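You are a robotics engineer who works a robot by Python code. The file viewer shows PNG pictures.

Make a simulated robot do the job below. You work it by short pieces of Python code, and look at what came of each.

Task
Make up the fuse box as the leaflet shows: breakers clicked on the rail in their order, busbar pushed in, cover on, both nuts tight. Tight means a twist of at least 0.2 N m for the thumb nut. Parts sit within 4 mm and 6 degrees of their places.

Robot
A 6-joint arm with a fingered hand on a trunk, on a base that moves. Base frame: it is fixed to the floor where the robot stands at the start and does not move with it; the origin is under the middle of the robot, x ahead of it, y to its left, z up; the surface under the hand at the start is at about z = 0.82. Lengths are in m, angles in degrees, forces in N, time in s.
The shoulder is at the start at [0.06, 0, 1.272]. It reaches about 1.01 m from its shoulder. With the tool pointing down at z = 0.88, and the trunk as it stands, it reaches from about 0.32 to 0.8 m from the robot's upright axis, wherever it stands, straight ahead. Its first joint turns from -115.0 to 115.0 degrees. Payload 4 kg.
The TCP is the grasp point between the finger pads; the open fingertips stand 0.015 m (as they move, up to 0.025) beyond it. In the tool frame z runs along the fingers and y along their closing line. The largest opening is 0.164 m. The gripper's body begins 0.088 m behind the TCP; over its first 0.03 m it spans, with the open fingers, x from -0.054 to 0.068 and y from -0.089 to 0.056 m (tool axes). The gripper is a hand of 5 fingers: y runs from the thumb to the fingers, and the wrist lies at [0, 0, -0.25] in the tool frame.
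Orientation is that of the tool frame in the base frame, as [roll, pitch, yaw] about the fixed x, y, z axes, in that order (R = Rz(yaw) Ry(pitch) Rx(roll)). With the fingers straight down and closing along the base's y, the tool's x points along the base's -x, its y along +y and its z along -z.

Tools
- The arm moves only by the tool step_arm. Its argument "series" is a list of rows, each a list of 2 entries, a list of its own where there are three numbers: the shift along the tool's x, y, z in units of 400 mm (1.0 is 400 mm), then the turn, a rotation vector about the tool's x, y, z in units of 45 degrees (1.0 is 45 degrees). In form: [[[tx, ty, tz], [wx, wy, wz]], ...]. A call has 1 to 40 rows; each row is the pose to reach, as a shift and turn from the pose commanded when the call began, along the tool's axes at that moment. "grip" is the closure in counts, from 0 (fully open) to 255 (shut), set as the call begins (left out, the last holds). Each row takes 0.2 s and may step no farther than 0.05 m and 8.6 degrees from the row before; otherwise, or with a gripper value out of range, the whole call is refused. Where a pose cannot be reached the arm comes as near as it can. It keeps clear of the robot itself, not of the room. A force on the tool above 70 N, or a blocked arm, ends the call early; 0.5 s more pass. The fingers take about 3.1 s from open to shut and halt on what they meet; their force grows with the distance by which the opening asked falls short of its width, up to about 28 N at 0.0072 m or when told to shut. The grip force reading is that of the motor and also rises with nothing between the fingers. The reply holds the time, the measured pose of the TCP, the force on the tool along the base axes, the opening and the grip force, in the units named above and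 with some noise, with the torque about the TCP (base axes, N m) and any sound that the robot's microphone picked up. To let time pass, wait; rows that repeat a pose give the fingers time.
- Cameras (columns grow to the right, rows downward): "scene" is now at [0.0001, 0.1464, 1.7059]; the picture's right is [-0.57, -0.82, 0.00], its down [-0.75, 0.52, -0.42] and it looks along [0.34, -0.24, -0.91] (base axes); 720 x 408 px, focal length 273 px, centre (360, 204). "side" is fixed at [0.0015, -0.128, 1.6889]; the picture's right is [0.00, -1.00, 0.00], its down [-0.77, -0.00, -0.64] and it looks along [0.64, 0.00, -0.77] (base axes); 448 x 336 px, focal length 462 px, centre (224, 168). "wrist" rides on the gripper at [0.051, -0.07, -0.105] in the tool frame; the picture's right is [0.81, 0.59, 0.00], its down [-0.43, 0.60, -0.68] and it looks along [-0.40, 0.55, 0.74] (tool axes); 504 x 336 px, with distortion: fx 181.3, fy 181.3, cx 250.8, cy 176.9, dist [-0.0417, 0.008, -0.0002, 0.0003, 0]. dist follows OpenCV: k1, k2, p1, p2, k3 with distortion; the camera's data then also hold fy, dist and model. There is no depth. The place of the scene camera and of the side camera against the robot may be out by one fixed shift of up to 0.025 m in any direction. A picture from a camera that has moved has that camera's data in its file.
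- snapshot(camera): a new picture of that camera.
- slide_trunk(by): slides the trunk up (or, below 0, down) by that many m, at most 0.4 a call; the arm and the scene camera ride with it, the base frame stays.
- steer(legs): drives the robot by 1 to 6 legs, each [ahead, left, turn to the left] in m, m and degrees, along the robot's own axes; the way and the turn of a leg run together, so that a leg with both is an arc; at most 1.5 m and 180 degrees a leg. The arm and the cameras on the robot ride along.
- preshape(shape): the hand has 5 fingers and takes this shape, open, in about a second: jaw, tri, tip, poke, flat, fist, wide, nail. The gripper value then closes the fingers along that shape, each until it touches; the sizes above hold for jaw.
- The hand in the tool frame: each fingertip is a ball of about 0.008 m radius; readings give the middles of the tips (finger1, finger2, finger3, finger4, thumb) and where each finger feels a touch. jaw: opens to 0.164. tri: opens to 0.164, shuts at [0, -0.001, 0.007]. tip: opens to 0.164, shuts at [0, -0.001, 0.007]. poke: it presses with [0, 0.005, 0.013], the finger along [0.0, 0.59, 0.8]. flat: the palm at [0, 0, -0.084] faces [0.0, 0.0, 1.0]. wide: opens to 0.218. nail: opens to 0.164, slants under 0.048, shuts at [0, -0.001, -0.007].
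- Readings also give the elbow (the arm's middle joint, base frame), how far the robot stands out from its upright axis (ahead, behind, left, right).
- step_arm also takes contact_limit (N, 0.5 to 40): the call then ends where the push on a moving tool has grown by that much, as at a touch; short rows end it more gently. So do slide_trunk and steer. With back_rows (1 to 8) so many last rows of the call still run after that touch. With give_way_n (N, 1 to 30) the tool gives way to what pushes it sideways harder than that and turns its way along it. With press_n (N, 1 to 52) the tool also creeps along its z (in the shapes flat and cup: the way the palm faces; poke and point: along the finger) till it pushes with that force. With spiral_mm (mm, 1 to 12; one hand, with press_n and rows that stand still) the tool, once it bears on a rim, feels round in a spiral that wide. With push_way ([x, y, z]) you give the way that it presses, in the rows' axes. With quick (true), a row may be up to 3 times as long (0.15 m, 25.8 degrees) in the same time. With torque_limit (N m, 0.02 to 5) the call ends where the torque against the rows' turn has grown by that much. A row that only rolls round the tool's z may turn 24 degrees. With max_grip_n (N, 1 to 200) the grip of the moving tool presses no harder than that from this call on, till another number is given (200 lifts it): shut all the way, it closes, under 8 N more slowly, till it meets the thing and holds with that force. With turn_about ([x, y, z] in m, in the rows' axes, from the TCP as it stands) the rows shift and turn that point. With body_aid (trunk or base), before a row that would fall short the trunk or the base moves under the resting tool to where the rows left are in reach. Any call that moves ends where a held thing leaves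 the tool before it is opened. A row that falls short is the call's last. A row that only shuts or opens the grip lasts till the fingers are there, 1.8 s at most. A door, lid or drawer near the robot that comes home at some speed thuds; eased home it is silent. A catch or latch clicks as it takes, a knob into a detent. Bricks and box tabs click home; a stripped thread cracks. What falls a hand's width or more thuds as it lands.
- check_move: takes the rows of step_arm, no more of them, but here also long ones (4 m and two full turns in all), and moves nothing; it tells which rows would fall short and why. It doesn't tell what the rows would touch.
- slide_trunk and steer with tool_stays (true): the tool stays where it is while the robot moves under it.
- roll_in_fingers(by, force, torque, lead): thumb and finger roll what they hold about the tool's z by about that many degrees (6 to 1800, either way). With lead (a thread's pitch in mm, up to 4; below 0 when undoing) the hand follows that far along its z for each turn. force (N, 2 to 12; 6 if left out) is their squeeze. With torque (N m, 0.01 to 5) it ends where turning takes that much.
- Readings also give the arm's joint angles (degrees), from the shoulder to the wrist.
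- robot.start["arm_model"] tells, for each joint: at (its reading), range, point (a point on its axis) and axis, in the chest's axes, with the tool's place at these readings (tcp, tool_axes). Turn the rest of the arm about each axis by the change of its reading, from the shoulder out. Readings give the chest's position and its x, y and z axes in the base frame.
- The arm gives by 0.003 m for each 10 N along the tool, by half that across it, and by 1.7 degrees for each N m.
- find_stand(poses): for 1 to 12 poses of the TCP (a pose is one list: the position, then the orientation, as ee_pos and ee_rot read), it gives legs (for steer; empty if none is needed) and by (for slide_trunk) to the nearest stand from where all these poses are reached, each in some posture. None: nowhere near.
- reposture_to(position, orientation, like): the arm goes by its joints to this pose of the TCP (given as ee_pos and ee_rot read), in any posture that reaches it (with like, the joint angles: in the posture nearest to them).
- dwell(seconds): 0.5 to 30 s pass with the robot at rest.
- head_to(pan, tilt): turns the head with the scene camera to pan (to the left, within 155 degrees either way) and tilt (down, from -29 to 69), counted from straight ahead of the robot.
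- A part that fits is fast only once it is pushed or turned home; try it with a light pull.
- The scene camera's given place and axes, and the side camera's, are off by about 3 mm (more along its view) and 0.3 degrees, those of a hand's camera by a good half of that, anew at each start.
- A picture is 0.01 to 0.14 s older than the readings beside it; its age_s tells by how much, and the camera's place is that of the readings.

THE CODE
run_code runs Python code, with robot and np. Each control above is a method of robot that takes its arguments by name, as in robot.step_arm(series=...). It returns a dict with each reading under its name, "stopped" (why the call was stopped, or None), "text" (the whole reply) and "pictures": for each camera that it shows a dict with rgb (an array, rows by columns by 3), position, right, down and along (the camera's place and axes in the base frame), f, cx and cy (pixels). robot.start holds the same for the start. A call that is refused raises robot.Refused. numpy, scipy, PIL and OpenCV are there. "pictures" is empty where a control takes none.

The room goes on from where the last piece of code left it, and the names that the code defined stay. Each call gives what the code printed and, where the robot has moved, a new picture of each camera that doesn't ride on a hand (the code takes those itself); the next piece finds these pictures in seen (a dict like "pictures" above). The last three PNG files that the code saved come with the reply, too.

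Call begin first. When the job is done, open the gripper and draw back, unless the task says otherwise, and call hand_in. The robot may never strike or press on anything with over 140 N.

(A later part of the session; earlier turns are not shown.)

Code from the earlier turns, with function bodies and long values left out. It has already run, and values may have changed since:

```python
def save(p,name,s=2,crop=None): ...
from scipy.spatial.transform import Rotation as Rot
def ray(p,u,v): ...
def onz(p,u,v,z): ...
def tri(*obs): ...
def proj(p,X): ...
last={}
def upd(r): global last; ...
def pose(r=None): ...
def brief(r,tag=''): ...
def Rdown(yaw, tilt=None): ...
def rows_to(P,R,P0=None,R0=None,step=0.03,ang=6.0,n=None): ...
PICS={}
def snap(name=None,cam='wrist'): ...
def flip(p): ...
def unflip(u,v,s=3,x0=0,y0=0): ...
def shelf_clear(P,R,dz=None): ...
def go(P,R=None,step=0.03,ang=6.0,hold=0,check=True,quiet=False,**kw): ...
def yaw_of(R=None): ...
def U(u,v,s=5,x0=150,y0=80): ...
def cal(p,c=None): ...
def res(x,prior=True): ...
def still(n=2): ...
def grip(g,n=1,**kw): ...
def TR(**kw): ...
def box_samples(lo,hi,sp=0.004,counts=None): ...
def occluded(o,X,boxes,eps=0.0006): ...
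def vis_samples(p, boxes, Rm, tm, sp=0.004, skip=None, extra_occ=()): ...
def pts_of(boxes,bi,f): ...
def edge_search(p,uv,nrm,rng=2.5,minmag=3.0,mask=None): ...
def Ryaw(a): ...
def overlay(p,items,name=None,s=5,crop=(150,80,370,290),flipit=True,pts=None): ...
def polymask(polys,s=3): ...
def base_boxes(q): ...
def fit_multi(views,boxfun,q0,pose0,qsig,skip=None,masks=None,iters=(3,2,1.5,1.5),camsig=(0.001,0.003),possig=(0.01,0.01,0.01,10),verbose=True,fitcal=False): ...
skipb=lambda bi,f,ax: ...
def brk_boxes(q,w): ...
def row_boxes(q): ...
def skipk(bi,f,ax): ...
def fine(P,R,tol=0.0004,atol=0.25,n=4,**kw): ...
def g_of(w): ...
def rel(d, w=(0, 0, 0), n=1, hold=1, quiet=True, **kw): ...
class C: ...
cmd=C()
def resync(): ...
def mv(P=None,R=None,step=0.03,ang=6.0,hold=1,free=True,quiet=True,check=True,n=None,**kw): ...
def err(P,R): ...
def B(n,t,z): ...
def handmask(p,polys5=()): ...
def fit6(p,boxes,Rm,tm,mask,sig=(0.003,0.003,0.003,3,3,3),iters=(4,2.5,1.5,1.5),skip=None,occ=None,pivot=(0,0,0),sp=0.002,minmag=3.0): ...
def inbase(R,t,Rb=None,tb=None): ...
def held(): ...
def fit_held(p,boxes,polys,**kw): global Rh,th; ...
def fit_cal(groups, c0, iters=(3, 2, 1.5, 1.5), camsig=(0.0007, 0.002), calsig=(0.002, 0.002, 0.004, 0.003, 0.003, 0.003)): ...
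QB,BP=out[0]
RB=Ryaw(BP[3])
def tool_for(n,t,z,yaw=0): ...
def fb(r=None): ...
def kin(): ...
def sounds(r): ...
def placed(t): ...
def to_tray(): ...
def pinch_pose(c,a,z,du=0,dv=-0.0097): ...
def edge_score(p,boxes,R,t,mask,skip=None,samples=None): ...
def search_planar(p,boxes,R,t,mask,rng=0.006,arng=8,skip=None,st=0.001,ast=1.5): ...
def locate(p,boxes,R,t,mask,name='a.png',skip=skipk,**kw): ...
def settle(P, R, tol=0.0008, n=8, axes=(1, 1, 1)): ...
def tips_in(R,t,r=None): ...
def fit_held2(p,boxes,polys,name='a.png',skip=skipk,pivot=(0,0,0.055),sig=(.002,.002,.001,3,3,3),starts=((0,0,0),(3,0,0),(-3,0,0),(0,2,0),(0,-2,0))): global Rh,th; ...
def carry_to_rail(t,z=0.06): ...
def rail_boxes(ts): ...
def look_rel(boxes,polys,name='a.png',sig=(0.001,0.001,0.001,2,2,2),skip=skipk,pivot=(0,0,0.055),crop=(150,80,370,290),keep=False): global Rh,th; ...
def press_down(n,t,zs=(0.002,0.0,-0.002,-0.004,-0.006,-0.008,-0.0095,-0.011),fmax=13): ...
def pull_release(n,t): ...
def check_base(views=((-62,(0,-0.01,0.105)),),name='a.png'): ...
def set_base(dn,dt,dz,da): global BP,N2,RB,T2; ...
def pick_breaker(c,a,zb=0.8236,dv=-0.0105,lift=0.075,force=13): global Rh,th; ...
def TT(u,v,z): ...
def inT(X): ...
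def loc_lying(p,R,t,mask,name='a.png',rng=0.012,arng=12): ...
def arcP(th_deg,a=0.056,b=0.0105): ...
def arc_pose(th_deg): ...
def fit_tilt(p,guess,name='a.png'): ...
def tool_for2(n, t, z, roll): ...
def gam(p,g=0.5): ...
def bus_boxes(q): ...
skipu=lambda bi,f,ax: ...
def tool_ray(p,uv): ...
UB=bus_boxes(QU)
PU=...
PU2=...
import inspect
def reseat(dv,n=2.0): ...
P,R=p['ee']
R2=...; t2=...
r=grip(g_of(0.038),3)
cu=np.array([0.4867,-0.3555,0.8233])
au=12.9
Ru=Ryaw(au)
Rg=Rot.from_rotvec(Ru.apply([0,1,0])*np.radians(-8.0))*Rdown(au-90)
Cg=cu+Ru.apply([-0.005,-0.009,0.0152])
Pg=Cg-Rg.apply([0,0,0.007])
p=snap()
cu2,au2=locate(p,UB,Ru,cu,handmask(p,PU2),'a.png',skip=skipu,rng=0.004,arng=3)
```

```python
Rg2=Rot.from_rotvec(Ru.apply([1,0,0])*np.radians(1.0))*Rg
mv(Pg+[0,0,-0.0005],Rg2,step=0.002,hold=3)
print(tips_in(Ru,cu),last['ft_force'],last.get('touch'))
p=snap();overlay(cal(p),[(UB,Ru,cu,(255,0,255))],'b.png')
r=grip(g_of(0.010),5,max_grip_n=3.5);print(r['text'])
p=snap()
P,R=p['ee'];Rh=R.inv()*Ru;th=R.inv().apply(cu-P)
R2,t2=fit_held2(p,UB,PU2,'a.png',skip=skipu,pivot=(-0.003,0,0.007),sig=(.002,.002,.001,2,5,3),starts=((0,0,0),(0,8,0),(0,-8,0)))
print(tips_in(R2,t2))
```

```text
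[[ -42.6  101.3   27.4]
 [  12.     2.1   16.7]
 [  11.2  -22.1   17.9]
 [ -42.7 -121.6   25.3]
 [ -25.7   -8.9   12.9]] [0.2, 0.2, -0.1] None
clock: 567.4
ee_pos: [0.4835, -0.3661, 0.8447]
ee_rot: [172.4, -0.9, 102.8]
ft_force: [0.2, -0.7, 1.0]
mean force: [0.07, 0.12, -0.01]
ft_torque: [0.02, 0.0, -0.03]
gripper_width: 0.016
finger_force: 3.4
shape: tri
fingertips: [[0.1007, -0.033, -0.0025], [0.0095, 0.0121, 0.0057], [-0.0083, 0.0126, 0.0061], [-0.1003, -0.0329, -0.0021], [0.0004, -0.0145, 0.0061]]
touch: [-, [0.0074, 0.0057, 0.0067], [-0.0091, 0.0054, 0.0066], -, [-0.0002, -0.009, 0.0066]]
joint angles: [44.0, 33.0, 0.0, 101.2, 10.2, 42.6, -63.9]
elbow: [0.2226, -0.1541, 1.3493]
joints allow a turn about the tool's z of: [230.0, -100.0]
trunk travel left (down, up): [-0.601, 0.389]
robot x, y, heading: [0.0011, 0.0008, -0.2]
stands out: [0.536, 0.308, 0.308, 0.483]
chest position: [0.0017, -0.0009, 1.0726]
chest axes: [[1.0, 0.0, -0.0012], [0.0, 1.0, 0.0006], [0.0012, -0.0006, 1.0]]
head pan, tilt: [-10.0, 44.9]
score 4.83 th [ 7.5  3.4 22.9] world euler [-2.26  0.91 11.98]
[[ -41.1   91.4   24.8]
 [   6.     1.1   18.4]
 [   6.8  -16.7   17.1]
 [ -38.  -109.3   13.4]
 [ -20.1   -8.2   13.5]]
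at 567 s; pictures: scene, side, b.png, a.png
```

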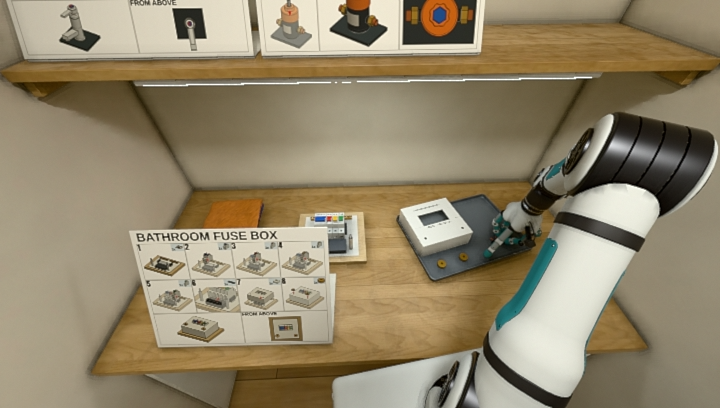

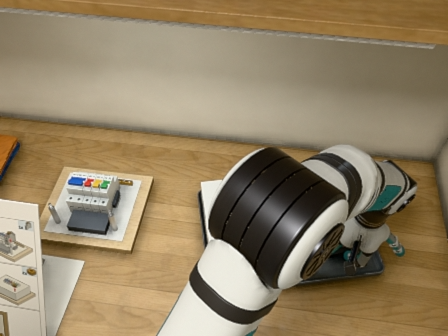

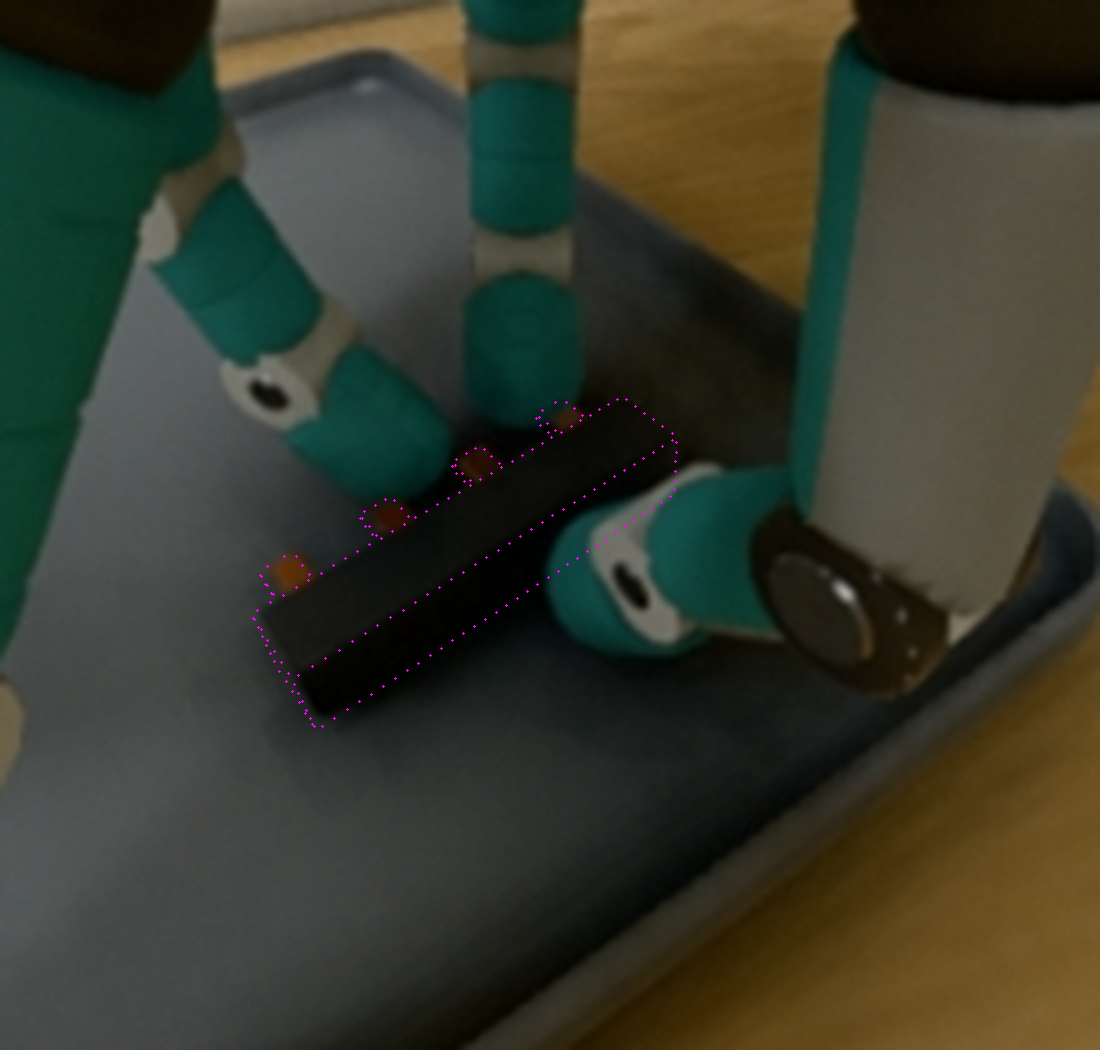

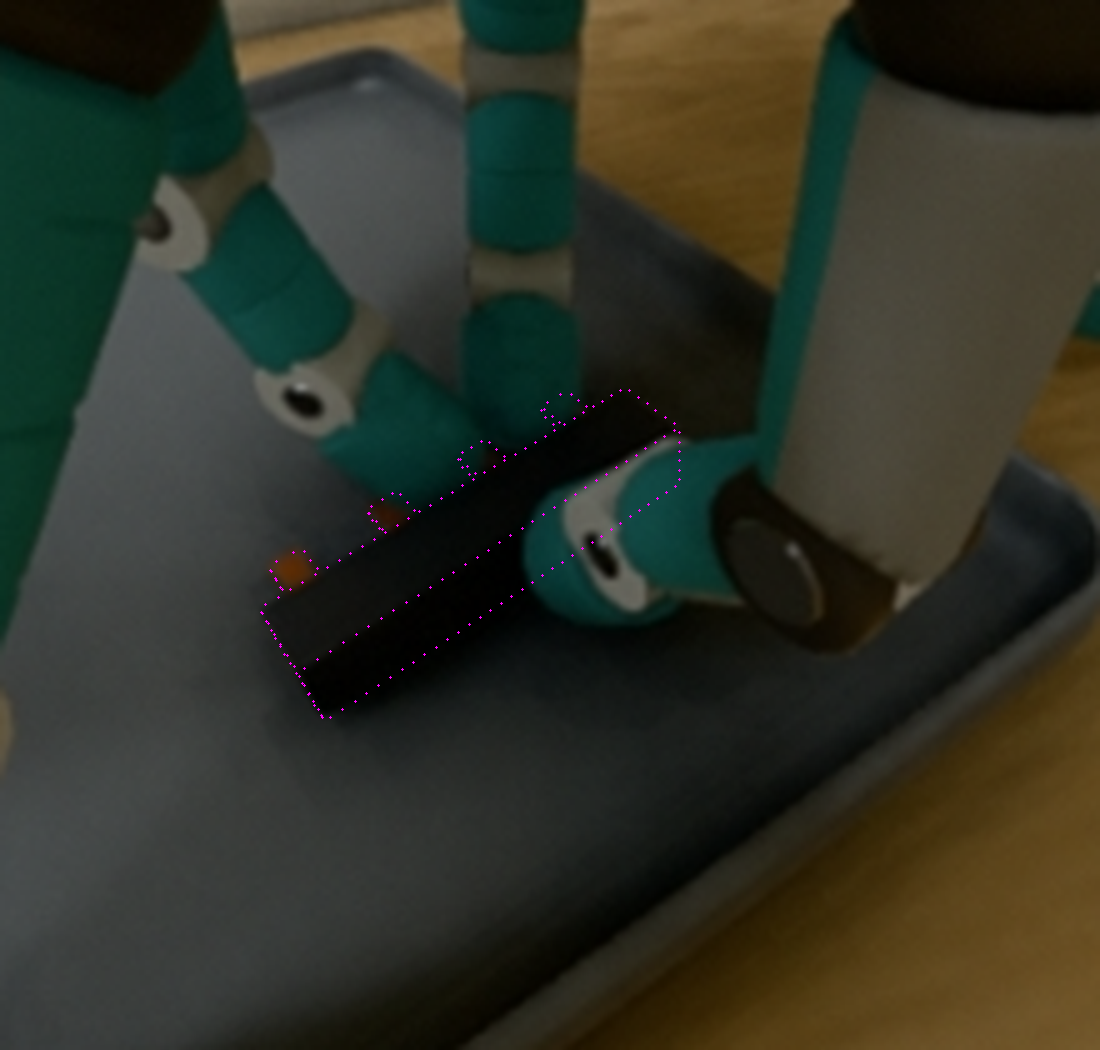

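```python
mv(cmd.P+[0,0,0.012],step=0.003,hold=3)
print(last['gripper_width'],last['finger_force'],last['touch'],last['ft_force'])
p=snap()
R2,t2=fit_held2(p,UB,PU2,'a.png',skip=skipu,pivot=(-0.003,0,0.007),sig=(.001,.001,.001,2,3,2),starts=((0,0,0),(0,5,0),(0,-5,0),(2,0,0)))
print(tips_in(R2,t2))
r=upd(robot.dwell(seconds=4))
print(last['gripper_width'],last['finger_force'],last['touch'],last['ft_force'])
p=snap()
R2,t2=fit_held2(p,UB,PU2,'b.png',skip=skipu,pivot=(-0.003,0,0.007),sig=(.001,.001,.001,2,3,2),starts=((0,0,0),(0,5,0),(0,-5,0),(2,0,0)))
```

```text
0.016 3.7 [None, [0.0082, 0.0054, 0.0068], [-0.0087, 0.0058, 0.0071], None, [0.0001, -0.0092, 0.007]] [-0.4, 0.1, 0.5]
score 6.55 th [ 7.5  4.  23.4] world euler [-2.4   0.77 10.66]
[[ -42.9   89.    23.6]
 [   5.2   -1.1   18.6]
 [   6.6  -17.6   17.2]
 [ -36.1 -109.7   11.6]
 [ -20.6   -8.7   14. ]]
0.0161 3.6 [None, [0.0093, 0.0053, 0.0072], [-0.0096, 0.0051, 0.0068], None, [0.0005, -0.009, 0.0065]] [-0.2, 0.6, -0.5]
score 6.41 th [ 7.6  4.3 23.7] world euler [-2.65  0.69 10.97]
at 573 s; pictures: scene, side, a.png, b.png
```

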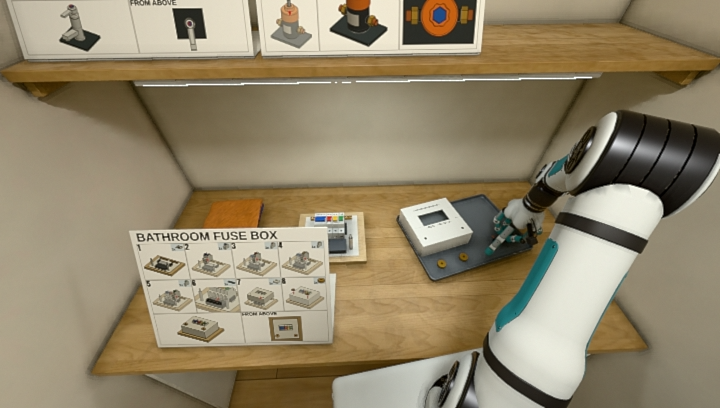

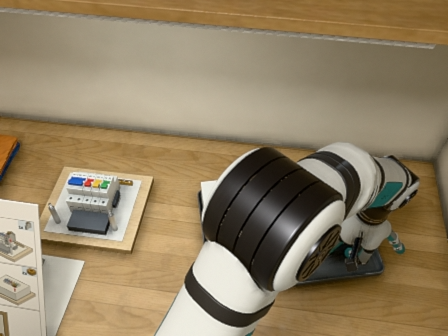

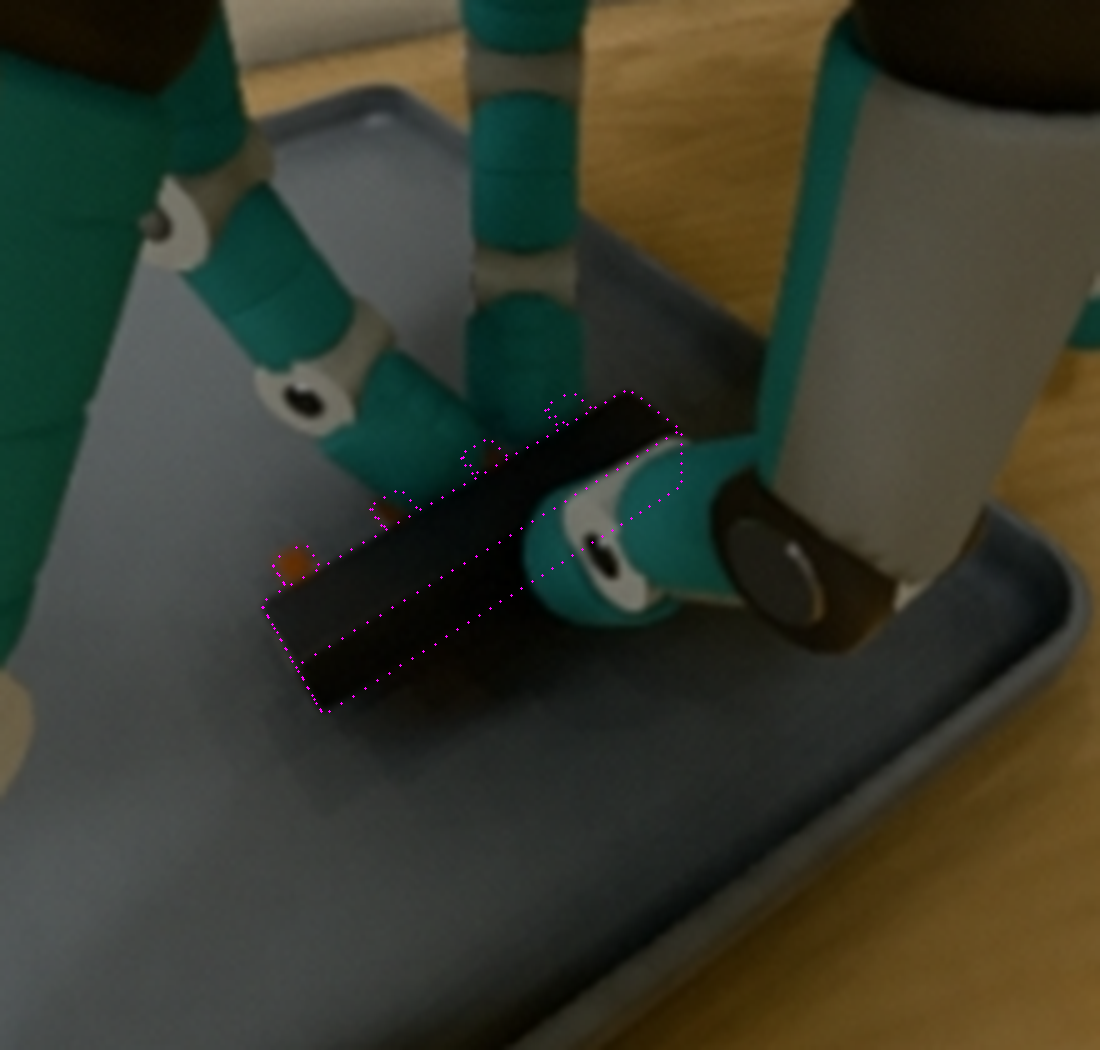

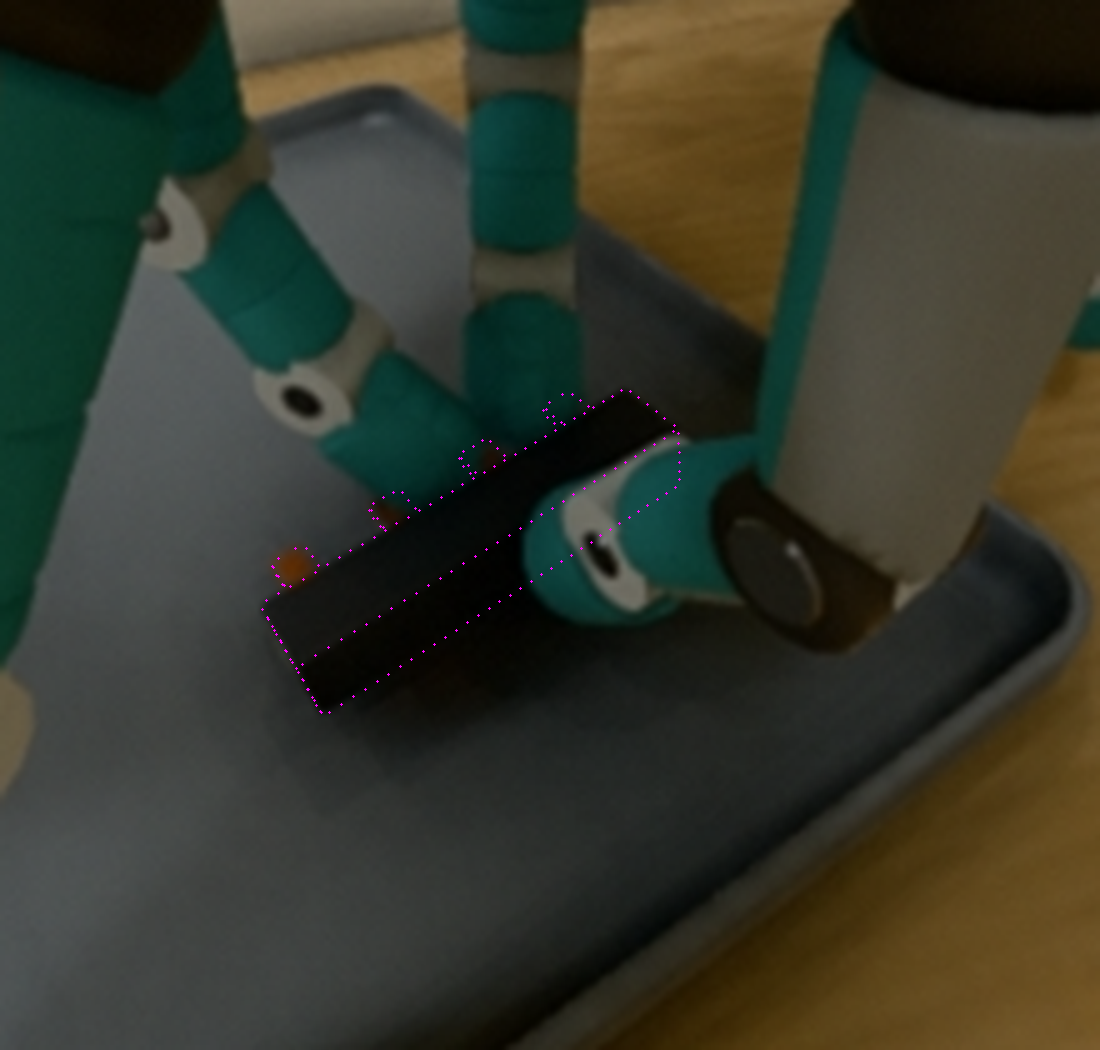

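```python
ps=seen['scene']
def inB(X): return RB.inv().apply(np.array(X)-BP[:3])*1000
for nm,uv,z in (('BR',(666/2,686/2),0.822),('BL',(316/2,694/2),0.822),('TR',(654/2,455/2),1.085),('TL',(258/2,461/2),1.085)):
    X=onz(PICS['s0'],np.array(uv),z);print(nm,X,inB(X).round(0))
print([ (k,np.round(v['position'],3)) for k,v in PICS.items()][:80])
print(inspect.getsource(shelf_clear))
print(Rh.as_euler('xyz',degrees=True),(Rg2.inv()*Ru).as_euler('xyz',degrees=True))
```

```text
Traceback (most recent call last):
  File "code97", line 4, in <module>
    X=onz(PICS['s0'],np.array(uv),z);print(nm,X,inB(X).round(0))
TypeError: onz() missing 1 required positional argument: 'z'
at 573 s; pictures: none, as the robot has not moved
```

```python
for nm,uv,z in (('BR',(666/2,686/2),0.822),('BL',(316/2,694/2),0.822),('TR',(654/2,455/2),1.085),('TL',(258/2,461/2),1.085)):
    X=onz(PICS['s0'],*uv,z);print(nm,X,inB(X).round(0))
print([ (k,np.round(v['position'],3).tolist()) for k,v in PICS.items()][:80])
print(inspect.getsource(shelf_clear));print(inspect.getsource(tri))
print(Rh.as_euler('xyz',degrees=True),(Rg2.inv()*Ru).as_euler('xyz',degrees=True))
```

```text
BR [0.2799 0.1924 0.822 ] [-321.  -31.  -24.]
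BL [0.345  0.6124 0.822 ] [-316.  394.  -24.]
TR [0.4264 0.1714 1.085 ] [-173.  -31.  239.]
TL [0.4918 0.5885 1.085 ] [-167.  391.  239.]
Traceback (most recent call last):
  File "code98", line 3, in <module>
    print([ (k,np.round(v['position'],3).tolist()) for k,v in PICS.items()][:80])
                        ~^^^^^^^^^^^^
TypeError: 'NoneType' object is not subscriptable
at 573 s; pictures: none, as the robot has not moved
```

```python
def leaf_clear(P,R):
    o=[]
    pts=[((0.056,-0.077,-0.114),0.028),((0.04,-0.055,-0.13),0.025)]+[((0,0,-z),0.058) for z in (0.09,0.11,0.13)]+[((0,0,-z),0.043) for z in np.arange(0.15,0.33,0.02)]
    a=np.array([-321,-24.]);b=np.array([-170,239.]);d=(b-a)
    for c,rad in pts:
        X=inB(P+R.apply(c));q=X[[0,2]];s=np.clip((q-a)@d/(d@d),0,1);dd=np.linalg.norm(q-a-s*d);dt=max(0,-34-X[1])
        o.append(np.hypot(dd,dt)-rad*1000)
    return round(min(o),1)
Rh=Rg2.inv()*Ru*Rot.from_euler('xz',[-0.6,-1.0],degrees=True)
R2,t2=fit_held2(p,UB,PU2,None,skip=skipu,pivot=(-0.003,0,0.007),sig=(.001,.001,.001,.3,1,.5),starts=((0,0,0),))
print(tips_in(R2,t2))
Pf,Rf=tool_for(-0.065,-0.009,0.0111);print(inB(Pf),Rf.as_euler('xyz',degrees=True),leaf_clear(Pf,Rf),shelf_clear(Pf,Rf))
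Rup=RB*Rot.from_euler('y',6,degrees=True)*RB.inv()*Rf
Pup=B(-0.058,-0.017,0.102);print(Pup,leaf_clear(Pup,Rup),shelf_clear(Pup,Rup))
mv([cmd.P[0],cmd.P[1],0.948],step=0.012,hold=0)
print(last['gripper_width'],last['finger_force'])
mv(B(-0.058,-0.25,0.102),Rup,step=0.02,ang=3,hold=0)
print(last['gripper_width'],last['finger_force'])
mv(Pup,Rup,step=0.02,hold=3)
print(last['gripper_width'],last['finger_force'],last['touch'])
p,R2,t2,Rb,tb=look_rel(UB,PU2,'a.png',skip=skipu,pivot=(-0.003,0,0.007),sig=(.001,.001,.001,1,2,1))
save(p['rgb'][::-1,::-1],'b.png',2)
```

```text
score 6.39 th [ 8.   4.1 23.3] world euler [-1.03  0.63 12.06]
[[ -40.6   90.1   21.5]
 [   5.5    0.7   18.3]
 [   6.2  -17.8   17.5]
 [ -38.7 -108.9   14.1]
 [ -20.7   -8.3   14.1]]
[-72.2607 -17.8446  33.3411] [171.7585  -1.9267  82.7174] 24.8 0.135
[0.5427 0.169  0.948 ] 10.2 0.08
0.0154 4.1
0.0153 3.5
0.0143 3.2 [None, [0.0092, 0.0052, 0.0078], [-0.0091, 0.0047, 0.0071], None, [0.0004, -0.0093, 0.0073]]
kin [-51.4  -7.9  80.2] [ 0.01  5.84 -0.12] | vis rel [-51.7  -8.4  79. ] [-1.96  3.04  0.66] | base [-0.3 -0.3  0.6] [-0.15  0.16  0.1 ] 98 745
at 583 s; pictures: scene, side, a.png, b.png
```

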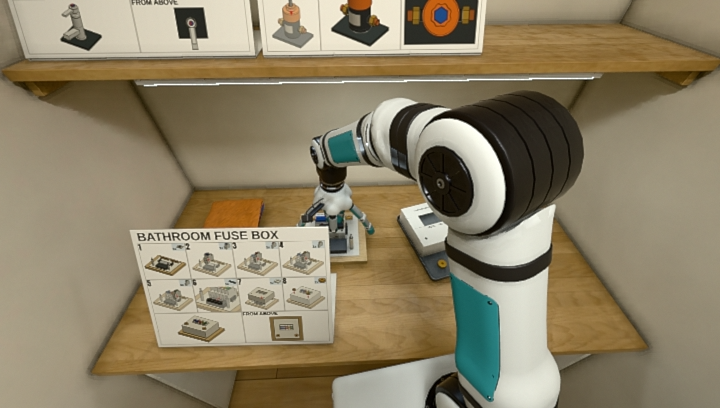

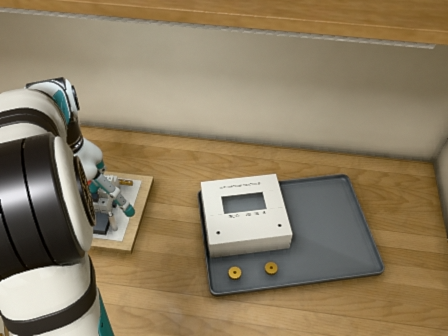

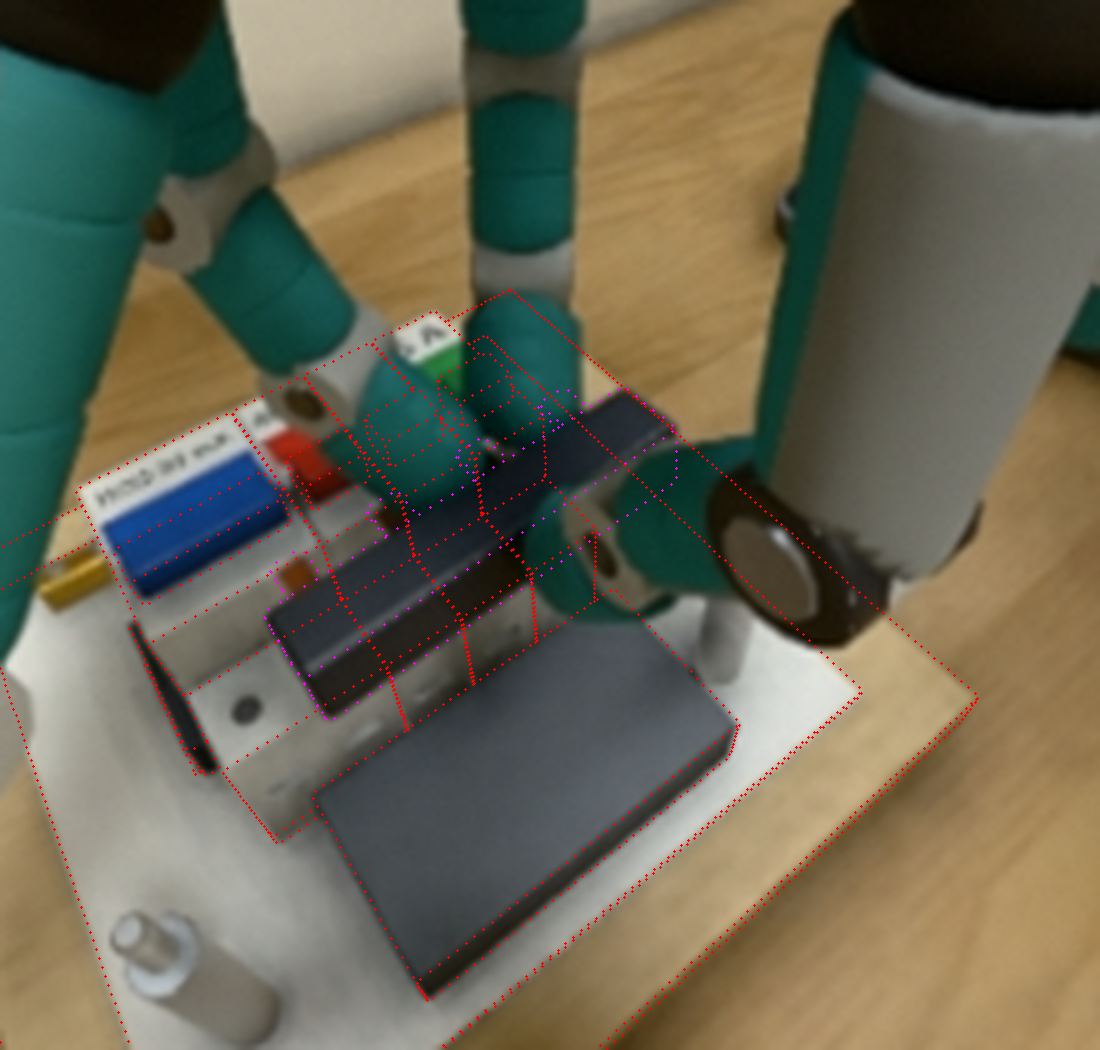

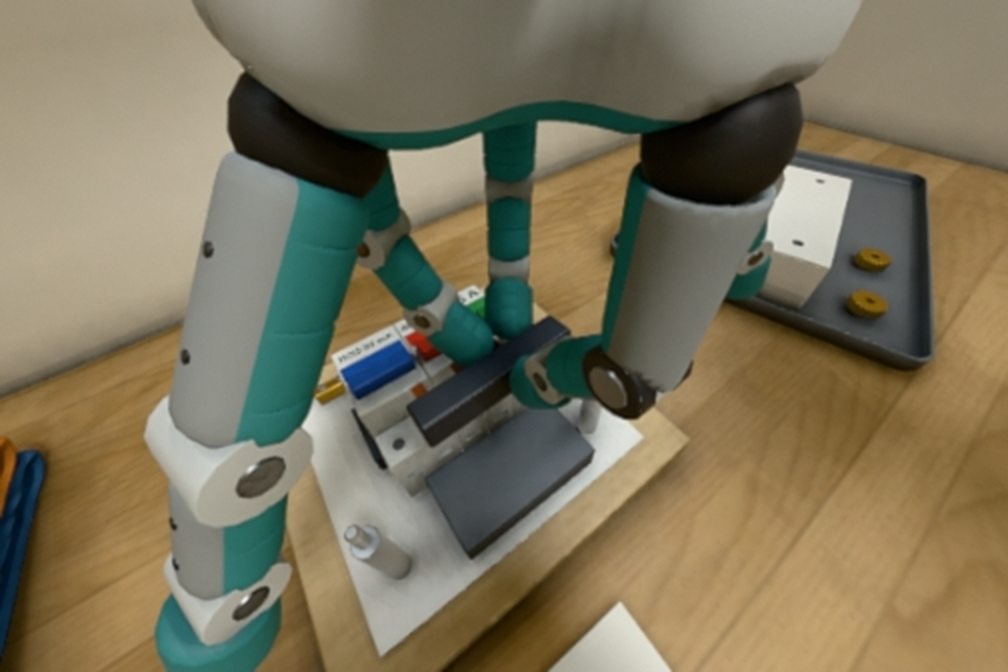

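```python
p,R2,t2,Rb,tb=look_rel(UB,PU2,None,skip=skipu,pivot=(-0.003,0,0.007),sig=(.001,.001,.001,.5,2,.7),keep=True)
P1,R1=tool_for(-0.064,-0.009,0.055);print(leaf_clear(P1,R1),leaf_clear((P1+cmd.P)/2,R1),R1.as_euler('xyz',degrees=True))
P0=B(*(inB(P1)[:2]/1000),0.092)
print(leaf_clear(P0,Rup))
mv(P1,Rup,step=0.008,hold=0)
P1,R1=tool_for(-0.065,-0.009,0.020)
print(leaf_clear(P1,R1))
mv(P1,R1,step=0.006,hold=3)
print(last['gripper_width'],last['finger_force'],last['touch'],last['ft_force'])
p,R2,t2,Rb,tb=look_rel(UB,PU2,'a.png',skip=skipu,pivot=(-0.003,0,0.007),sig=(.001,.001,.001,1,2,1))
save(p['rgb'][::-1,::-1],'b.png',5,(150,80,370,290))
```

```text
kin [-51.4  -7.9  80.2] [ 0.01  5.84 -0.12] | vis rel [-51.9  -8.3  79.3] [-0.83  2.78  1.04] | base [-0.3 -0.3  0.6] [-0.15  0.15  0.1 ] 98 749
9.7 8.8 [174.6681  -2.9912  81.3976]
4.9
26.3
0.0146 3.9 [None, [0.0085, 0.0042, 0.008], [-0.0086, 0.0054, 0.0069], None, [-0.0002, -0.0089, 0.0069]] [0.3, -0.3, -1.2]
kin [-64.9  -8.6  20.6] [ 0.01  0.03 -0.2 ] | vis rel [-64.2  -9.7  19.4] [-0.16  1.54 -0.94] | base [-0.7  1.7  0.9] [0.2  0.14 0.26] 99 528
at 586 s; pictures: scene, side, a.png, b.png
```

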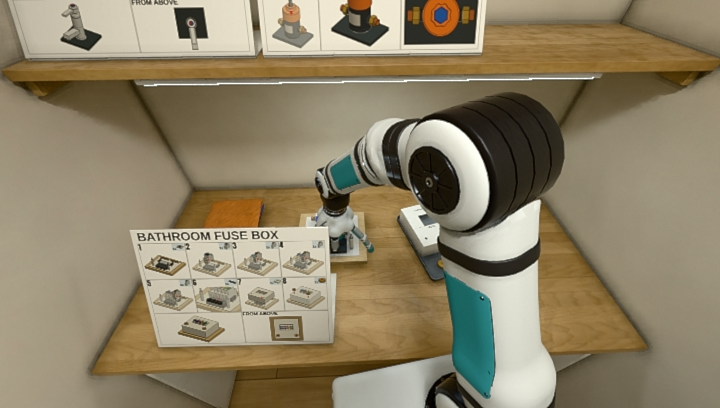

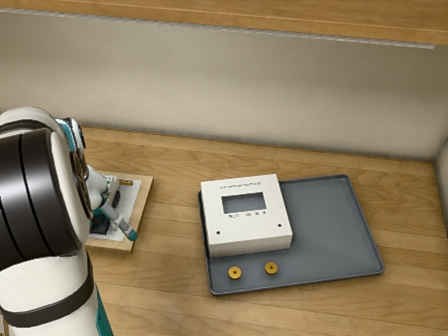

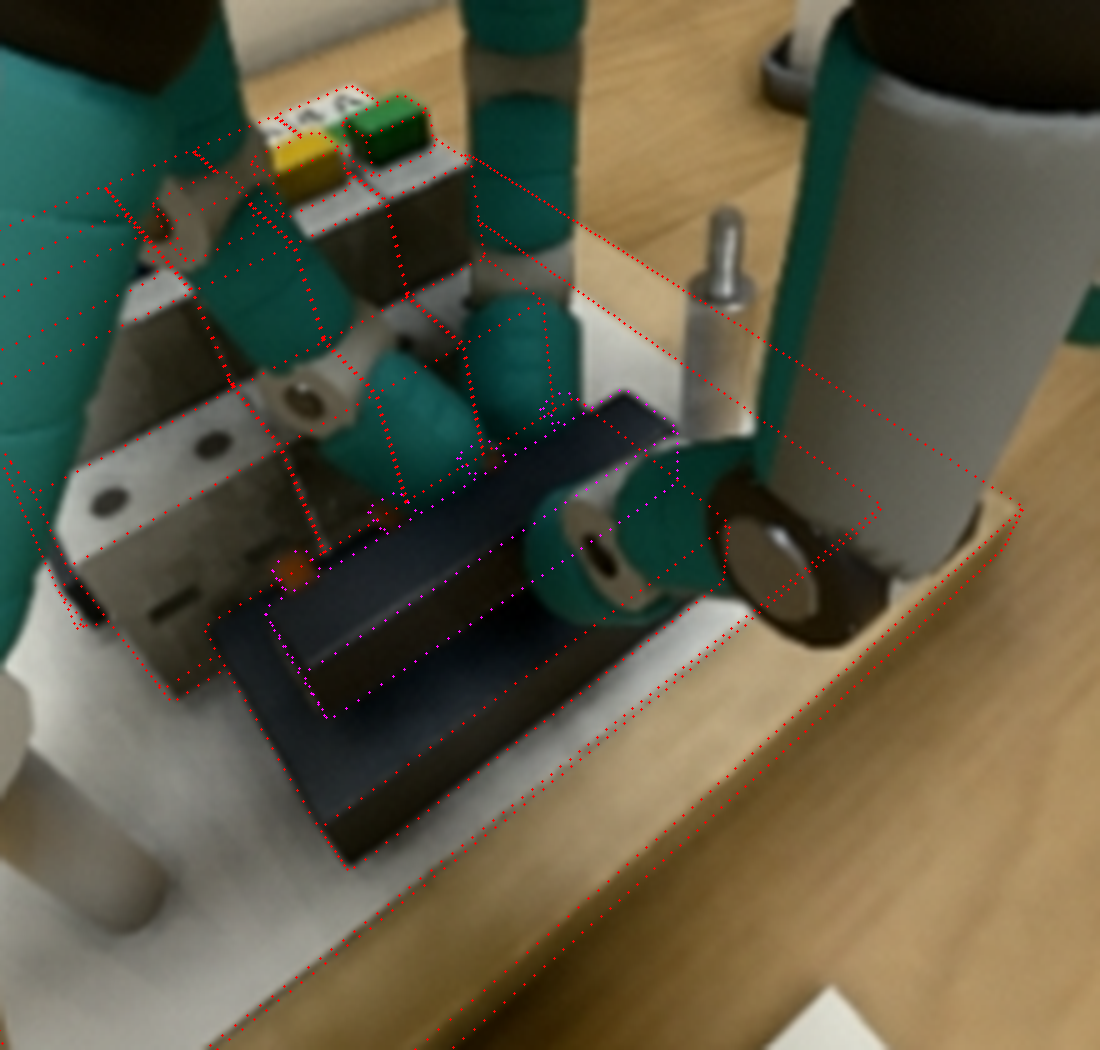

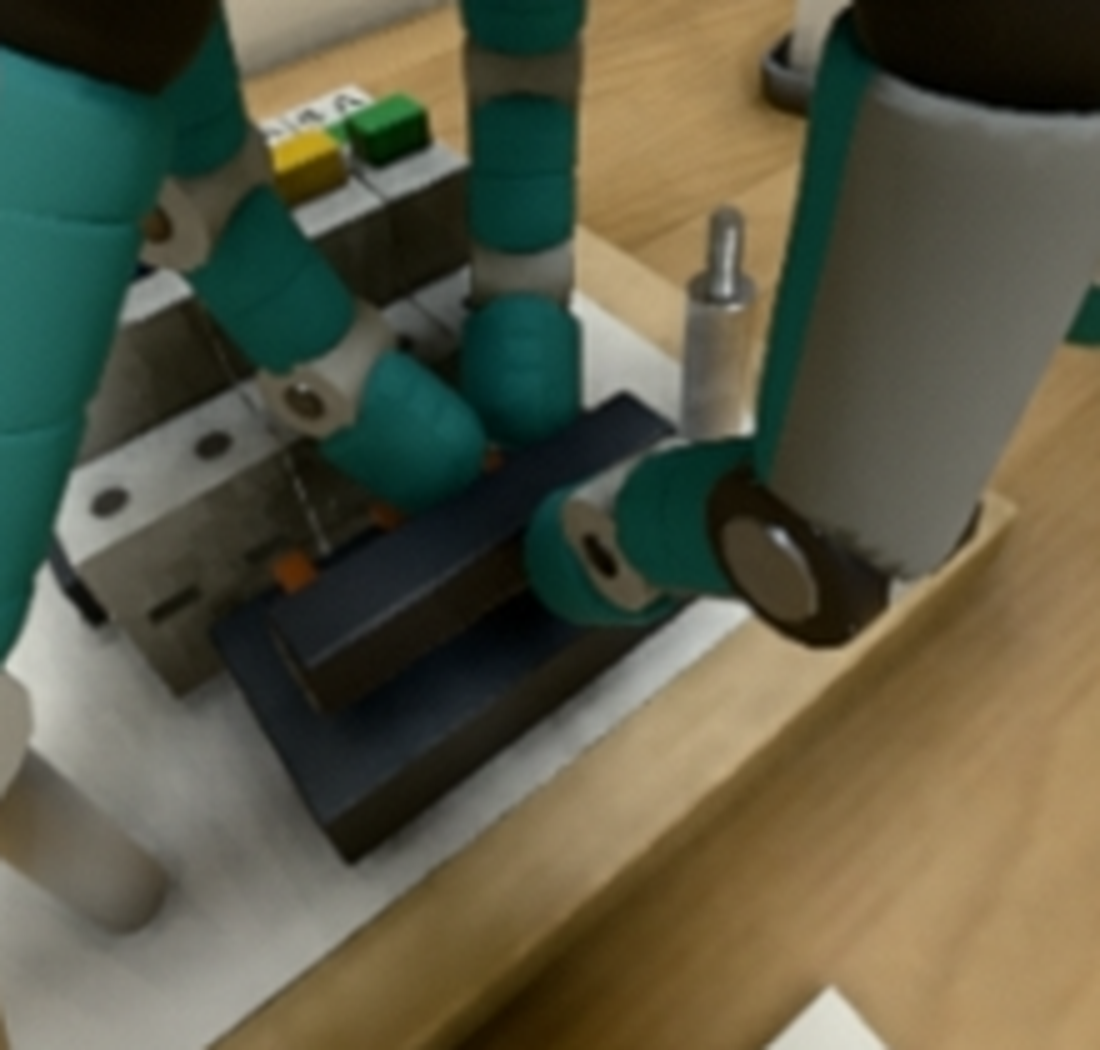

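```python
P1,R1=tool_for(-0.065,-0.0085,0.014,0.4)
mv(P1,R1,step=0.002,hold=2)
P1,R1=tool_for(-0.065,-0.0085,0.0112,0.4)
mv(P1,R1,step=0.001,hold=3,free=False)
r=upd(robot.step_arm(series=still(3)));print([l for l in r['text'].split('\n') if 'force' in l or 'touch' in l])
p,R2,t2,Rb,tb=look_rel(UB,PU2,'a.png',skip=skipu,pivot=(-0.003,0,0.007),sig=(.001,.001,.001,1,2,1))
```

```text
['ft_force: [-2.6, -0.4, 6.2]', 'mean force: [-2.75, -0.05, 6.39]', 'finger_force: 3.3', 'touch: [-, [0.0085, 0.0051, 0.0089], [-0.0181, 0.0299, -0.0028], -, [0.0002, -0.0089, 0.008]]']
kin [-65.6  -8.8  13.7] [-0.19 -0.27  0.19] | vis rel [-64.4  -9.5  11.8] [-0.05  2.63 -1.16] | base [-0.2  1.3  2. ] [0.29 0.11 0.26] 86 482
at 590 s; pictures: scene, side, a.png
```

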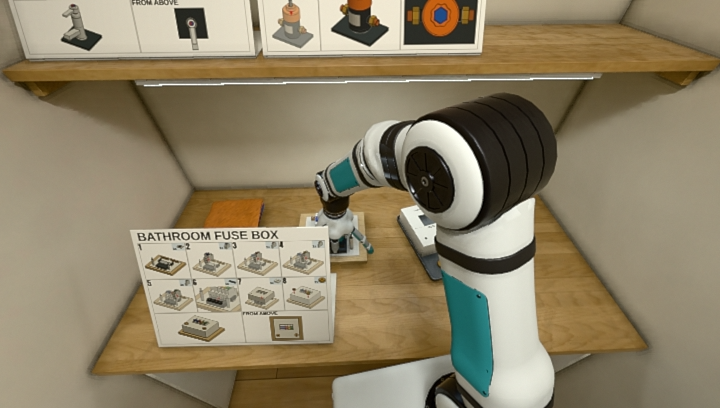

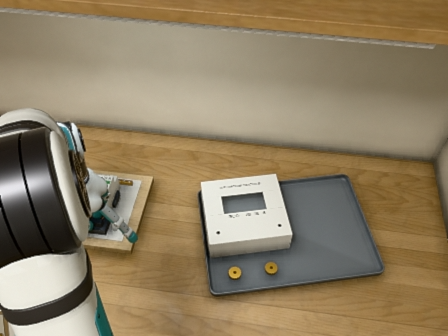

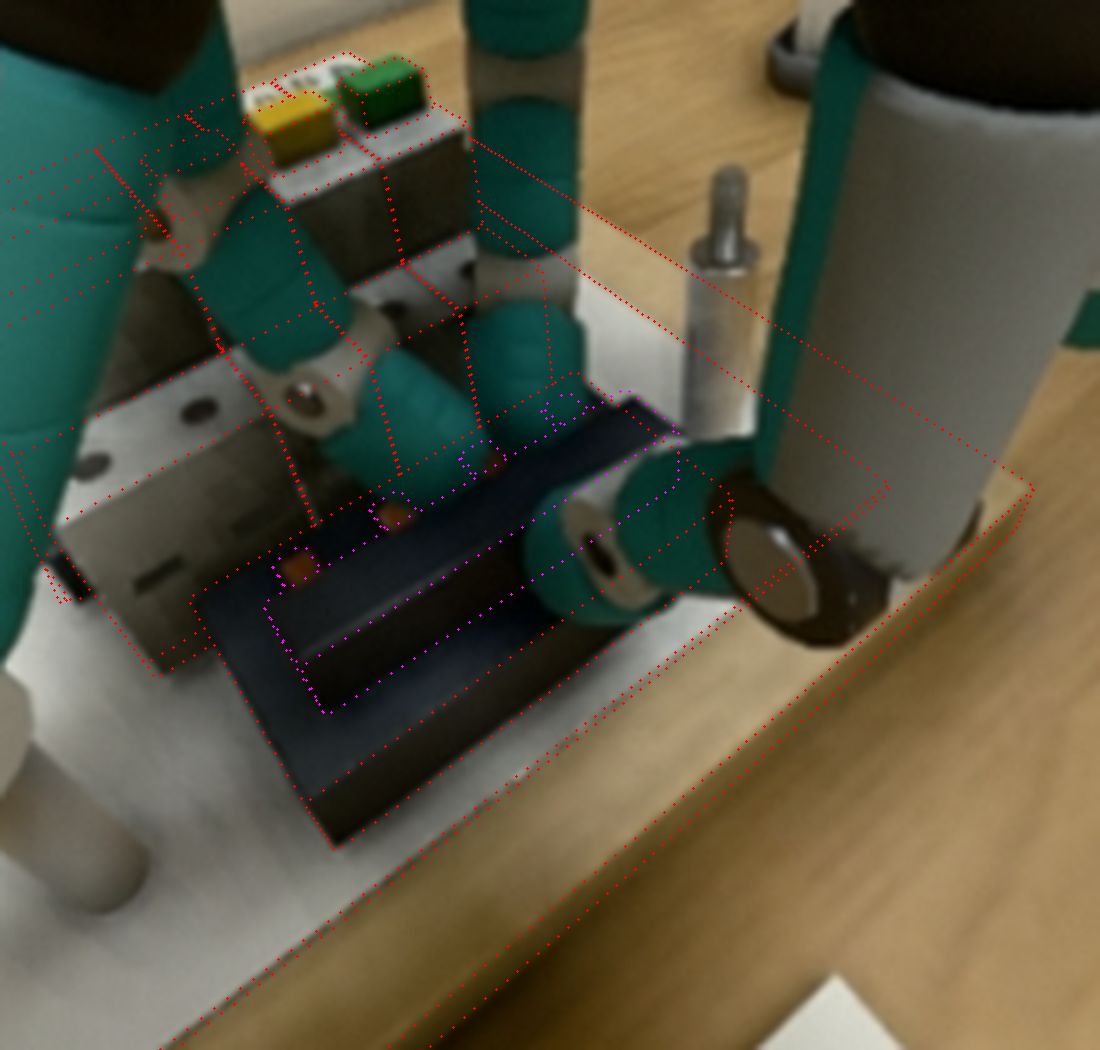

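```python
P1,R1=tool_for(-0.0655,-0.0085,0.0150,0.4)
mv(P1,R1,step=0.002,hold=1,free=False)
P1,R1=tool_for(-0.068,-0.0083,0.0150,0.8)
mv(P1,R1,step=0.001,hold=2,free=False)
P1,R1=tool_for(-0.068,-0.0083,0.0128,0.8)
mv(P1,R1,step=0.001,hold=2,free=False)
r=upd(robot.step_arm(series=still(3)));print([l for l in r['text'].split('\n') if 'force' in l or 'touch' in l])
p,R2,t2,Rb,tb=look_rel(UB,PU2,'a.png',skip=skipu,pivot=(-0.003,0,0.007),sig=(.001,.001,.001,1,2,1))
```

```text
['ft_force: [-0.1, -0.7, 5.1]', 'mean force: [1.13, -0.47, 5.28]', 'finger_force: 3.9', 'touch: [-, [0.0095, 0.0065, 0.0125], [-0.0075, 0.0065, 0.0116], -, [-0.0004, -0.007, 0.01]]']
kin [-66.2  -9.8  14.2] [-0.19  0.03  0.8 ] | vis rel [-65.9  -9.6  13.5] [-0.45 -0.29 -0.49] | base [0.6 0.5 0.6] [0.29 0.07 0.21] 53 481
at 594 s; pictures: scene, side, a.png
```

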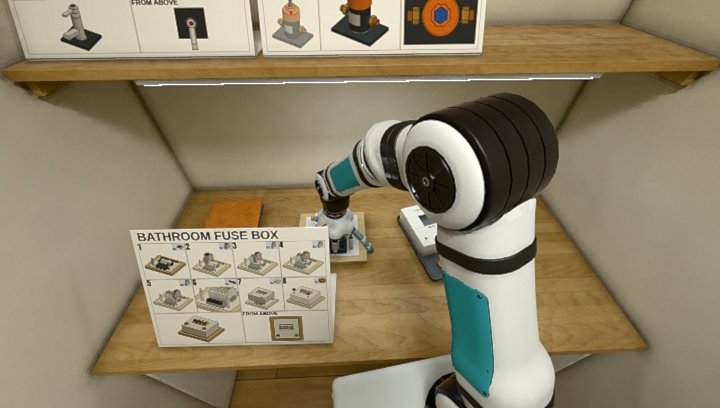

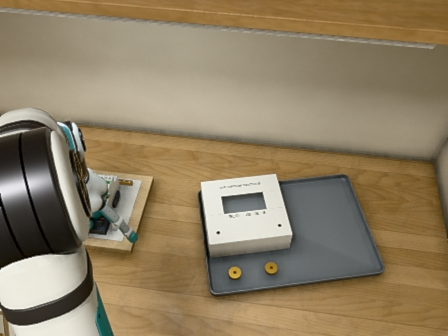

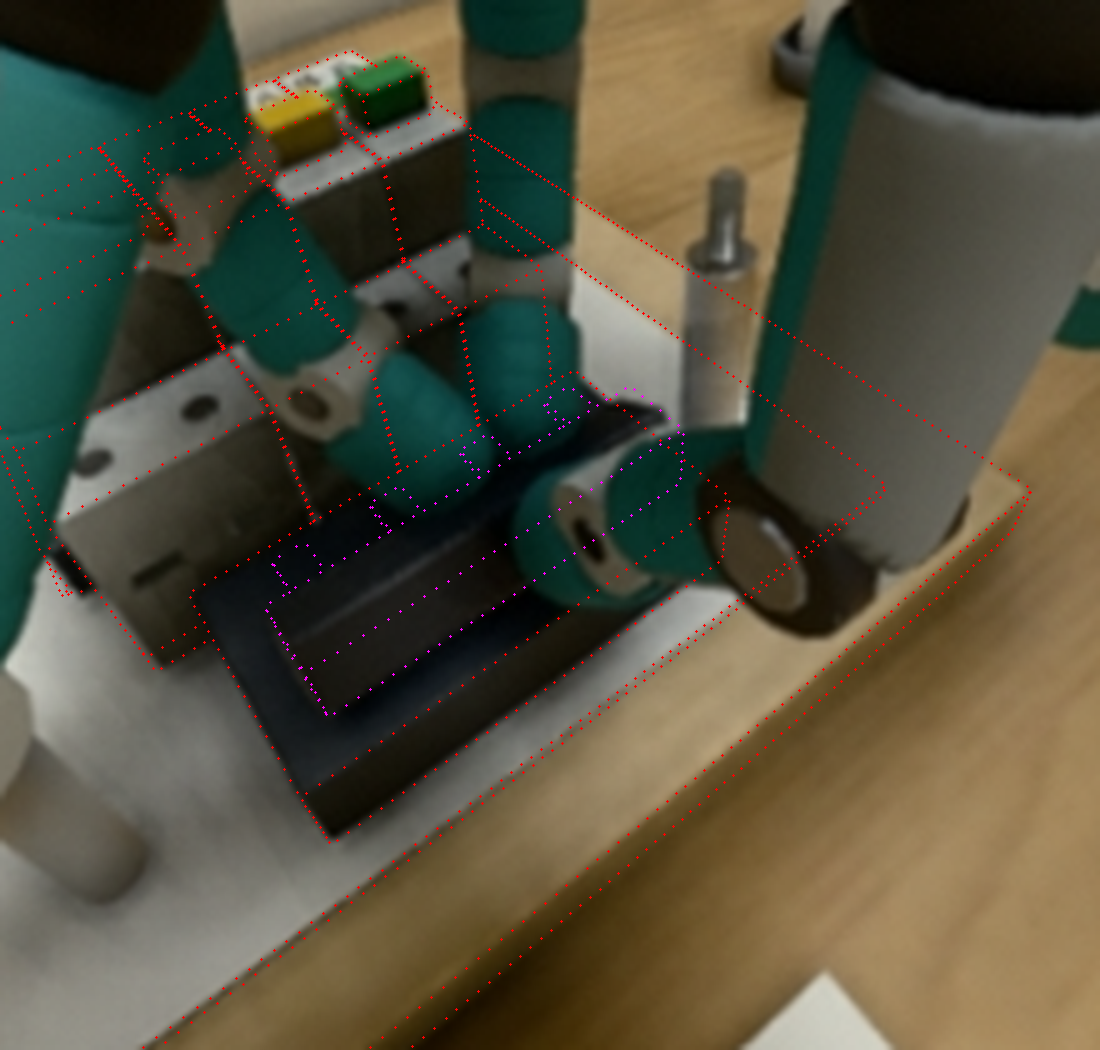

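```python
r=grip(g_of(0.021),4);print(r['gripper_width'],r.get('touch'),r['ft_force'])
p=snap();save(p['rgb'][::-1,::-1],'b.png',5,(150,80,370,290))
mv(cmd.P+[0,0,0.008],step=0.002,hold=1,free=False);print(last.get('touch'),last['ft_force'])
mv(cmd.P+[0,0,0.017],step=0.004,hold=2);print(last.get('touch'),last['ft_force'])
p=snap();save(gam(p,0.6),'a.png',5,(150,80,370,290))
```

```text
0.0218 [None, None, [-0.0201, 0.0319, -0.0011], None, None] [-1.9, 0.5, 0.6]
None [0.3, 0.1, 0.0]
None [0.2, 0.4, -0.2]
at 600 s; pictures: scene, side, b.png, a.png
```

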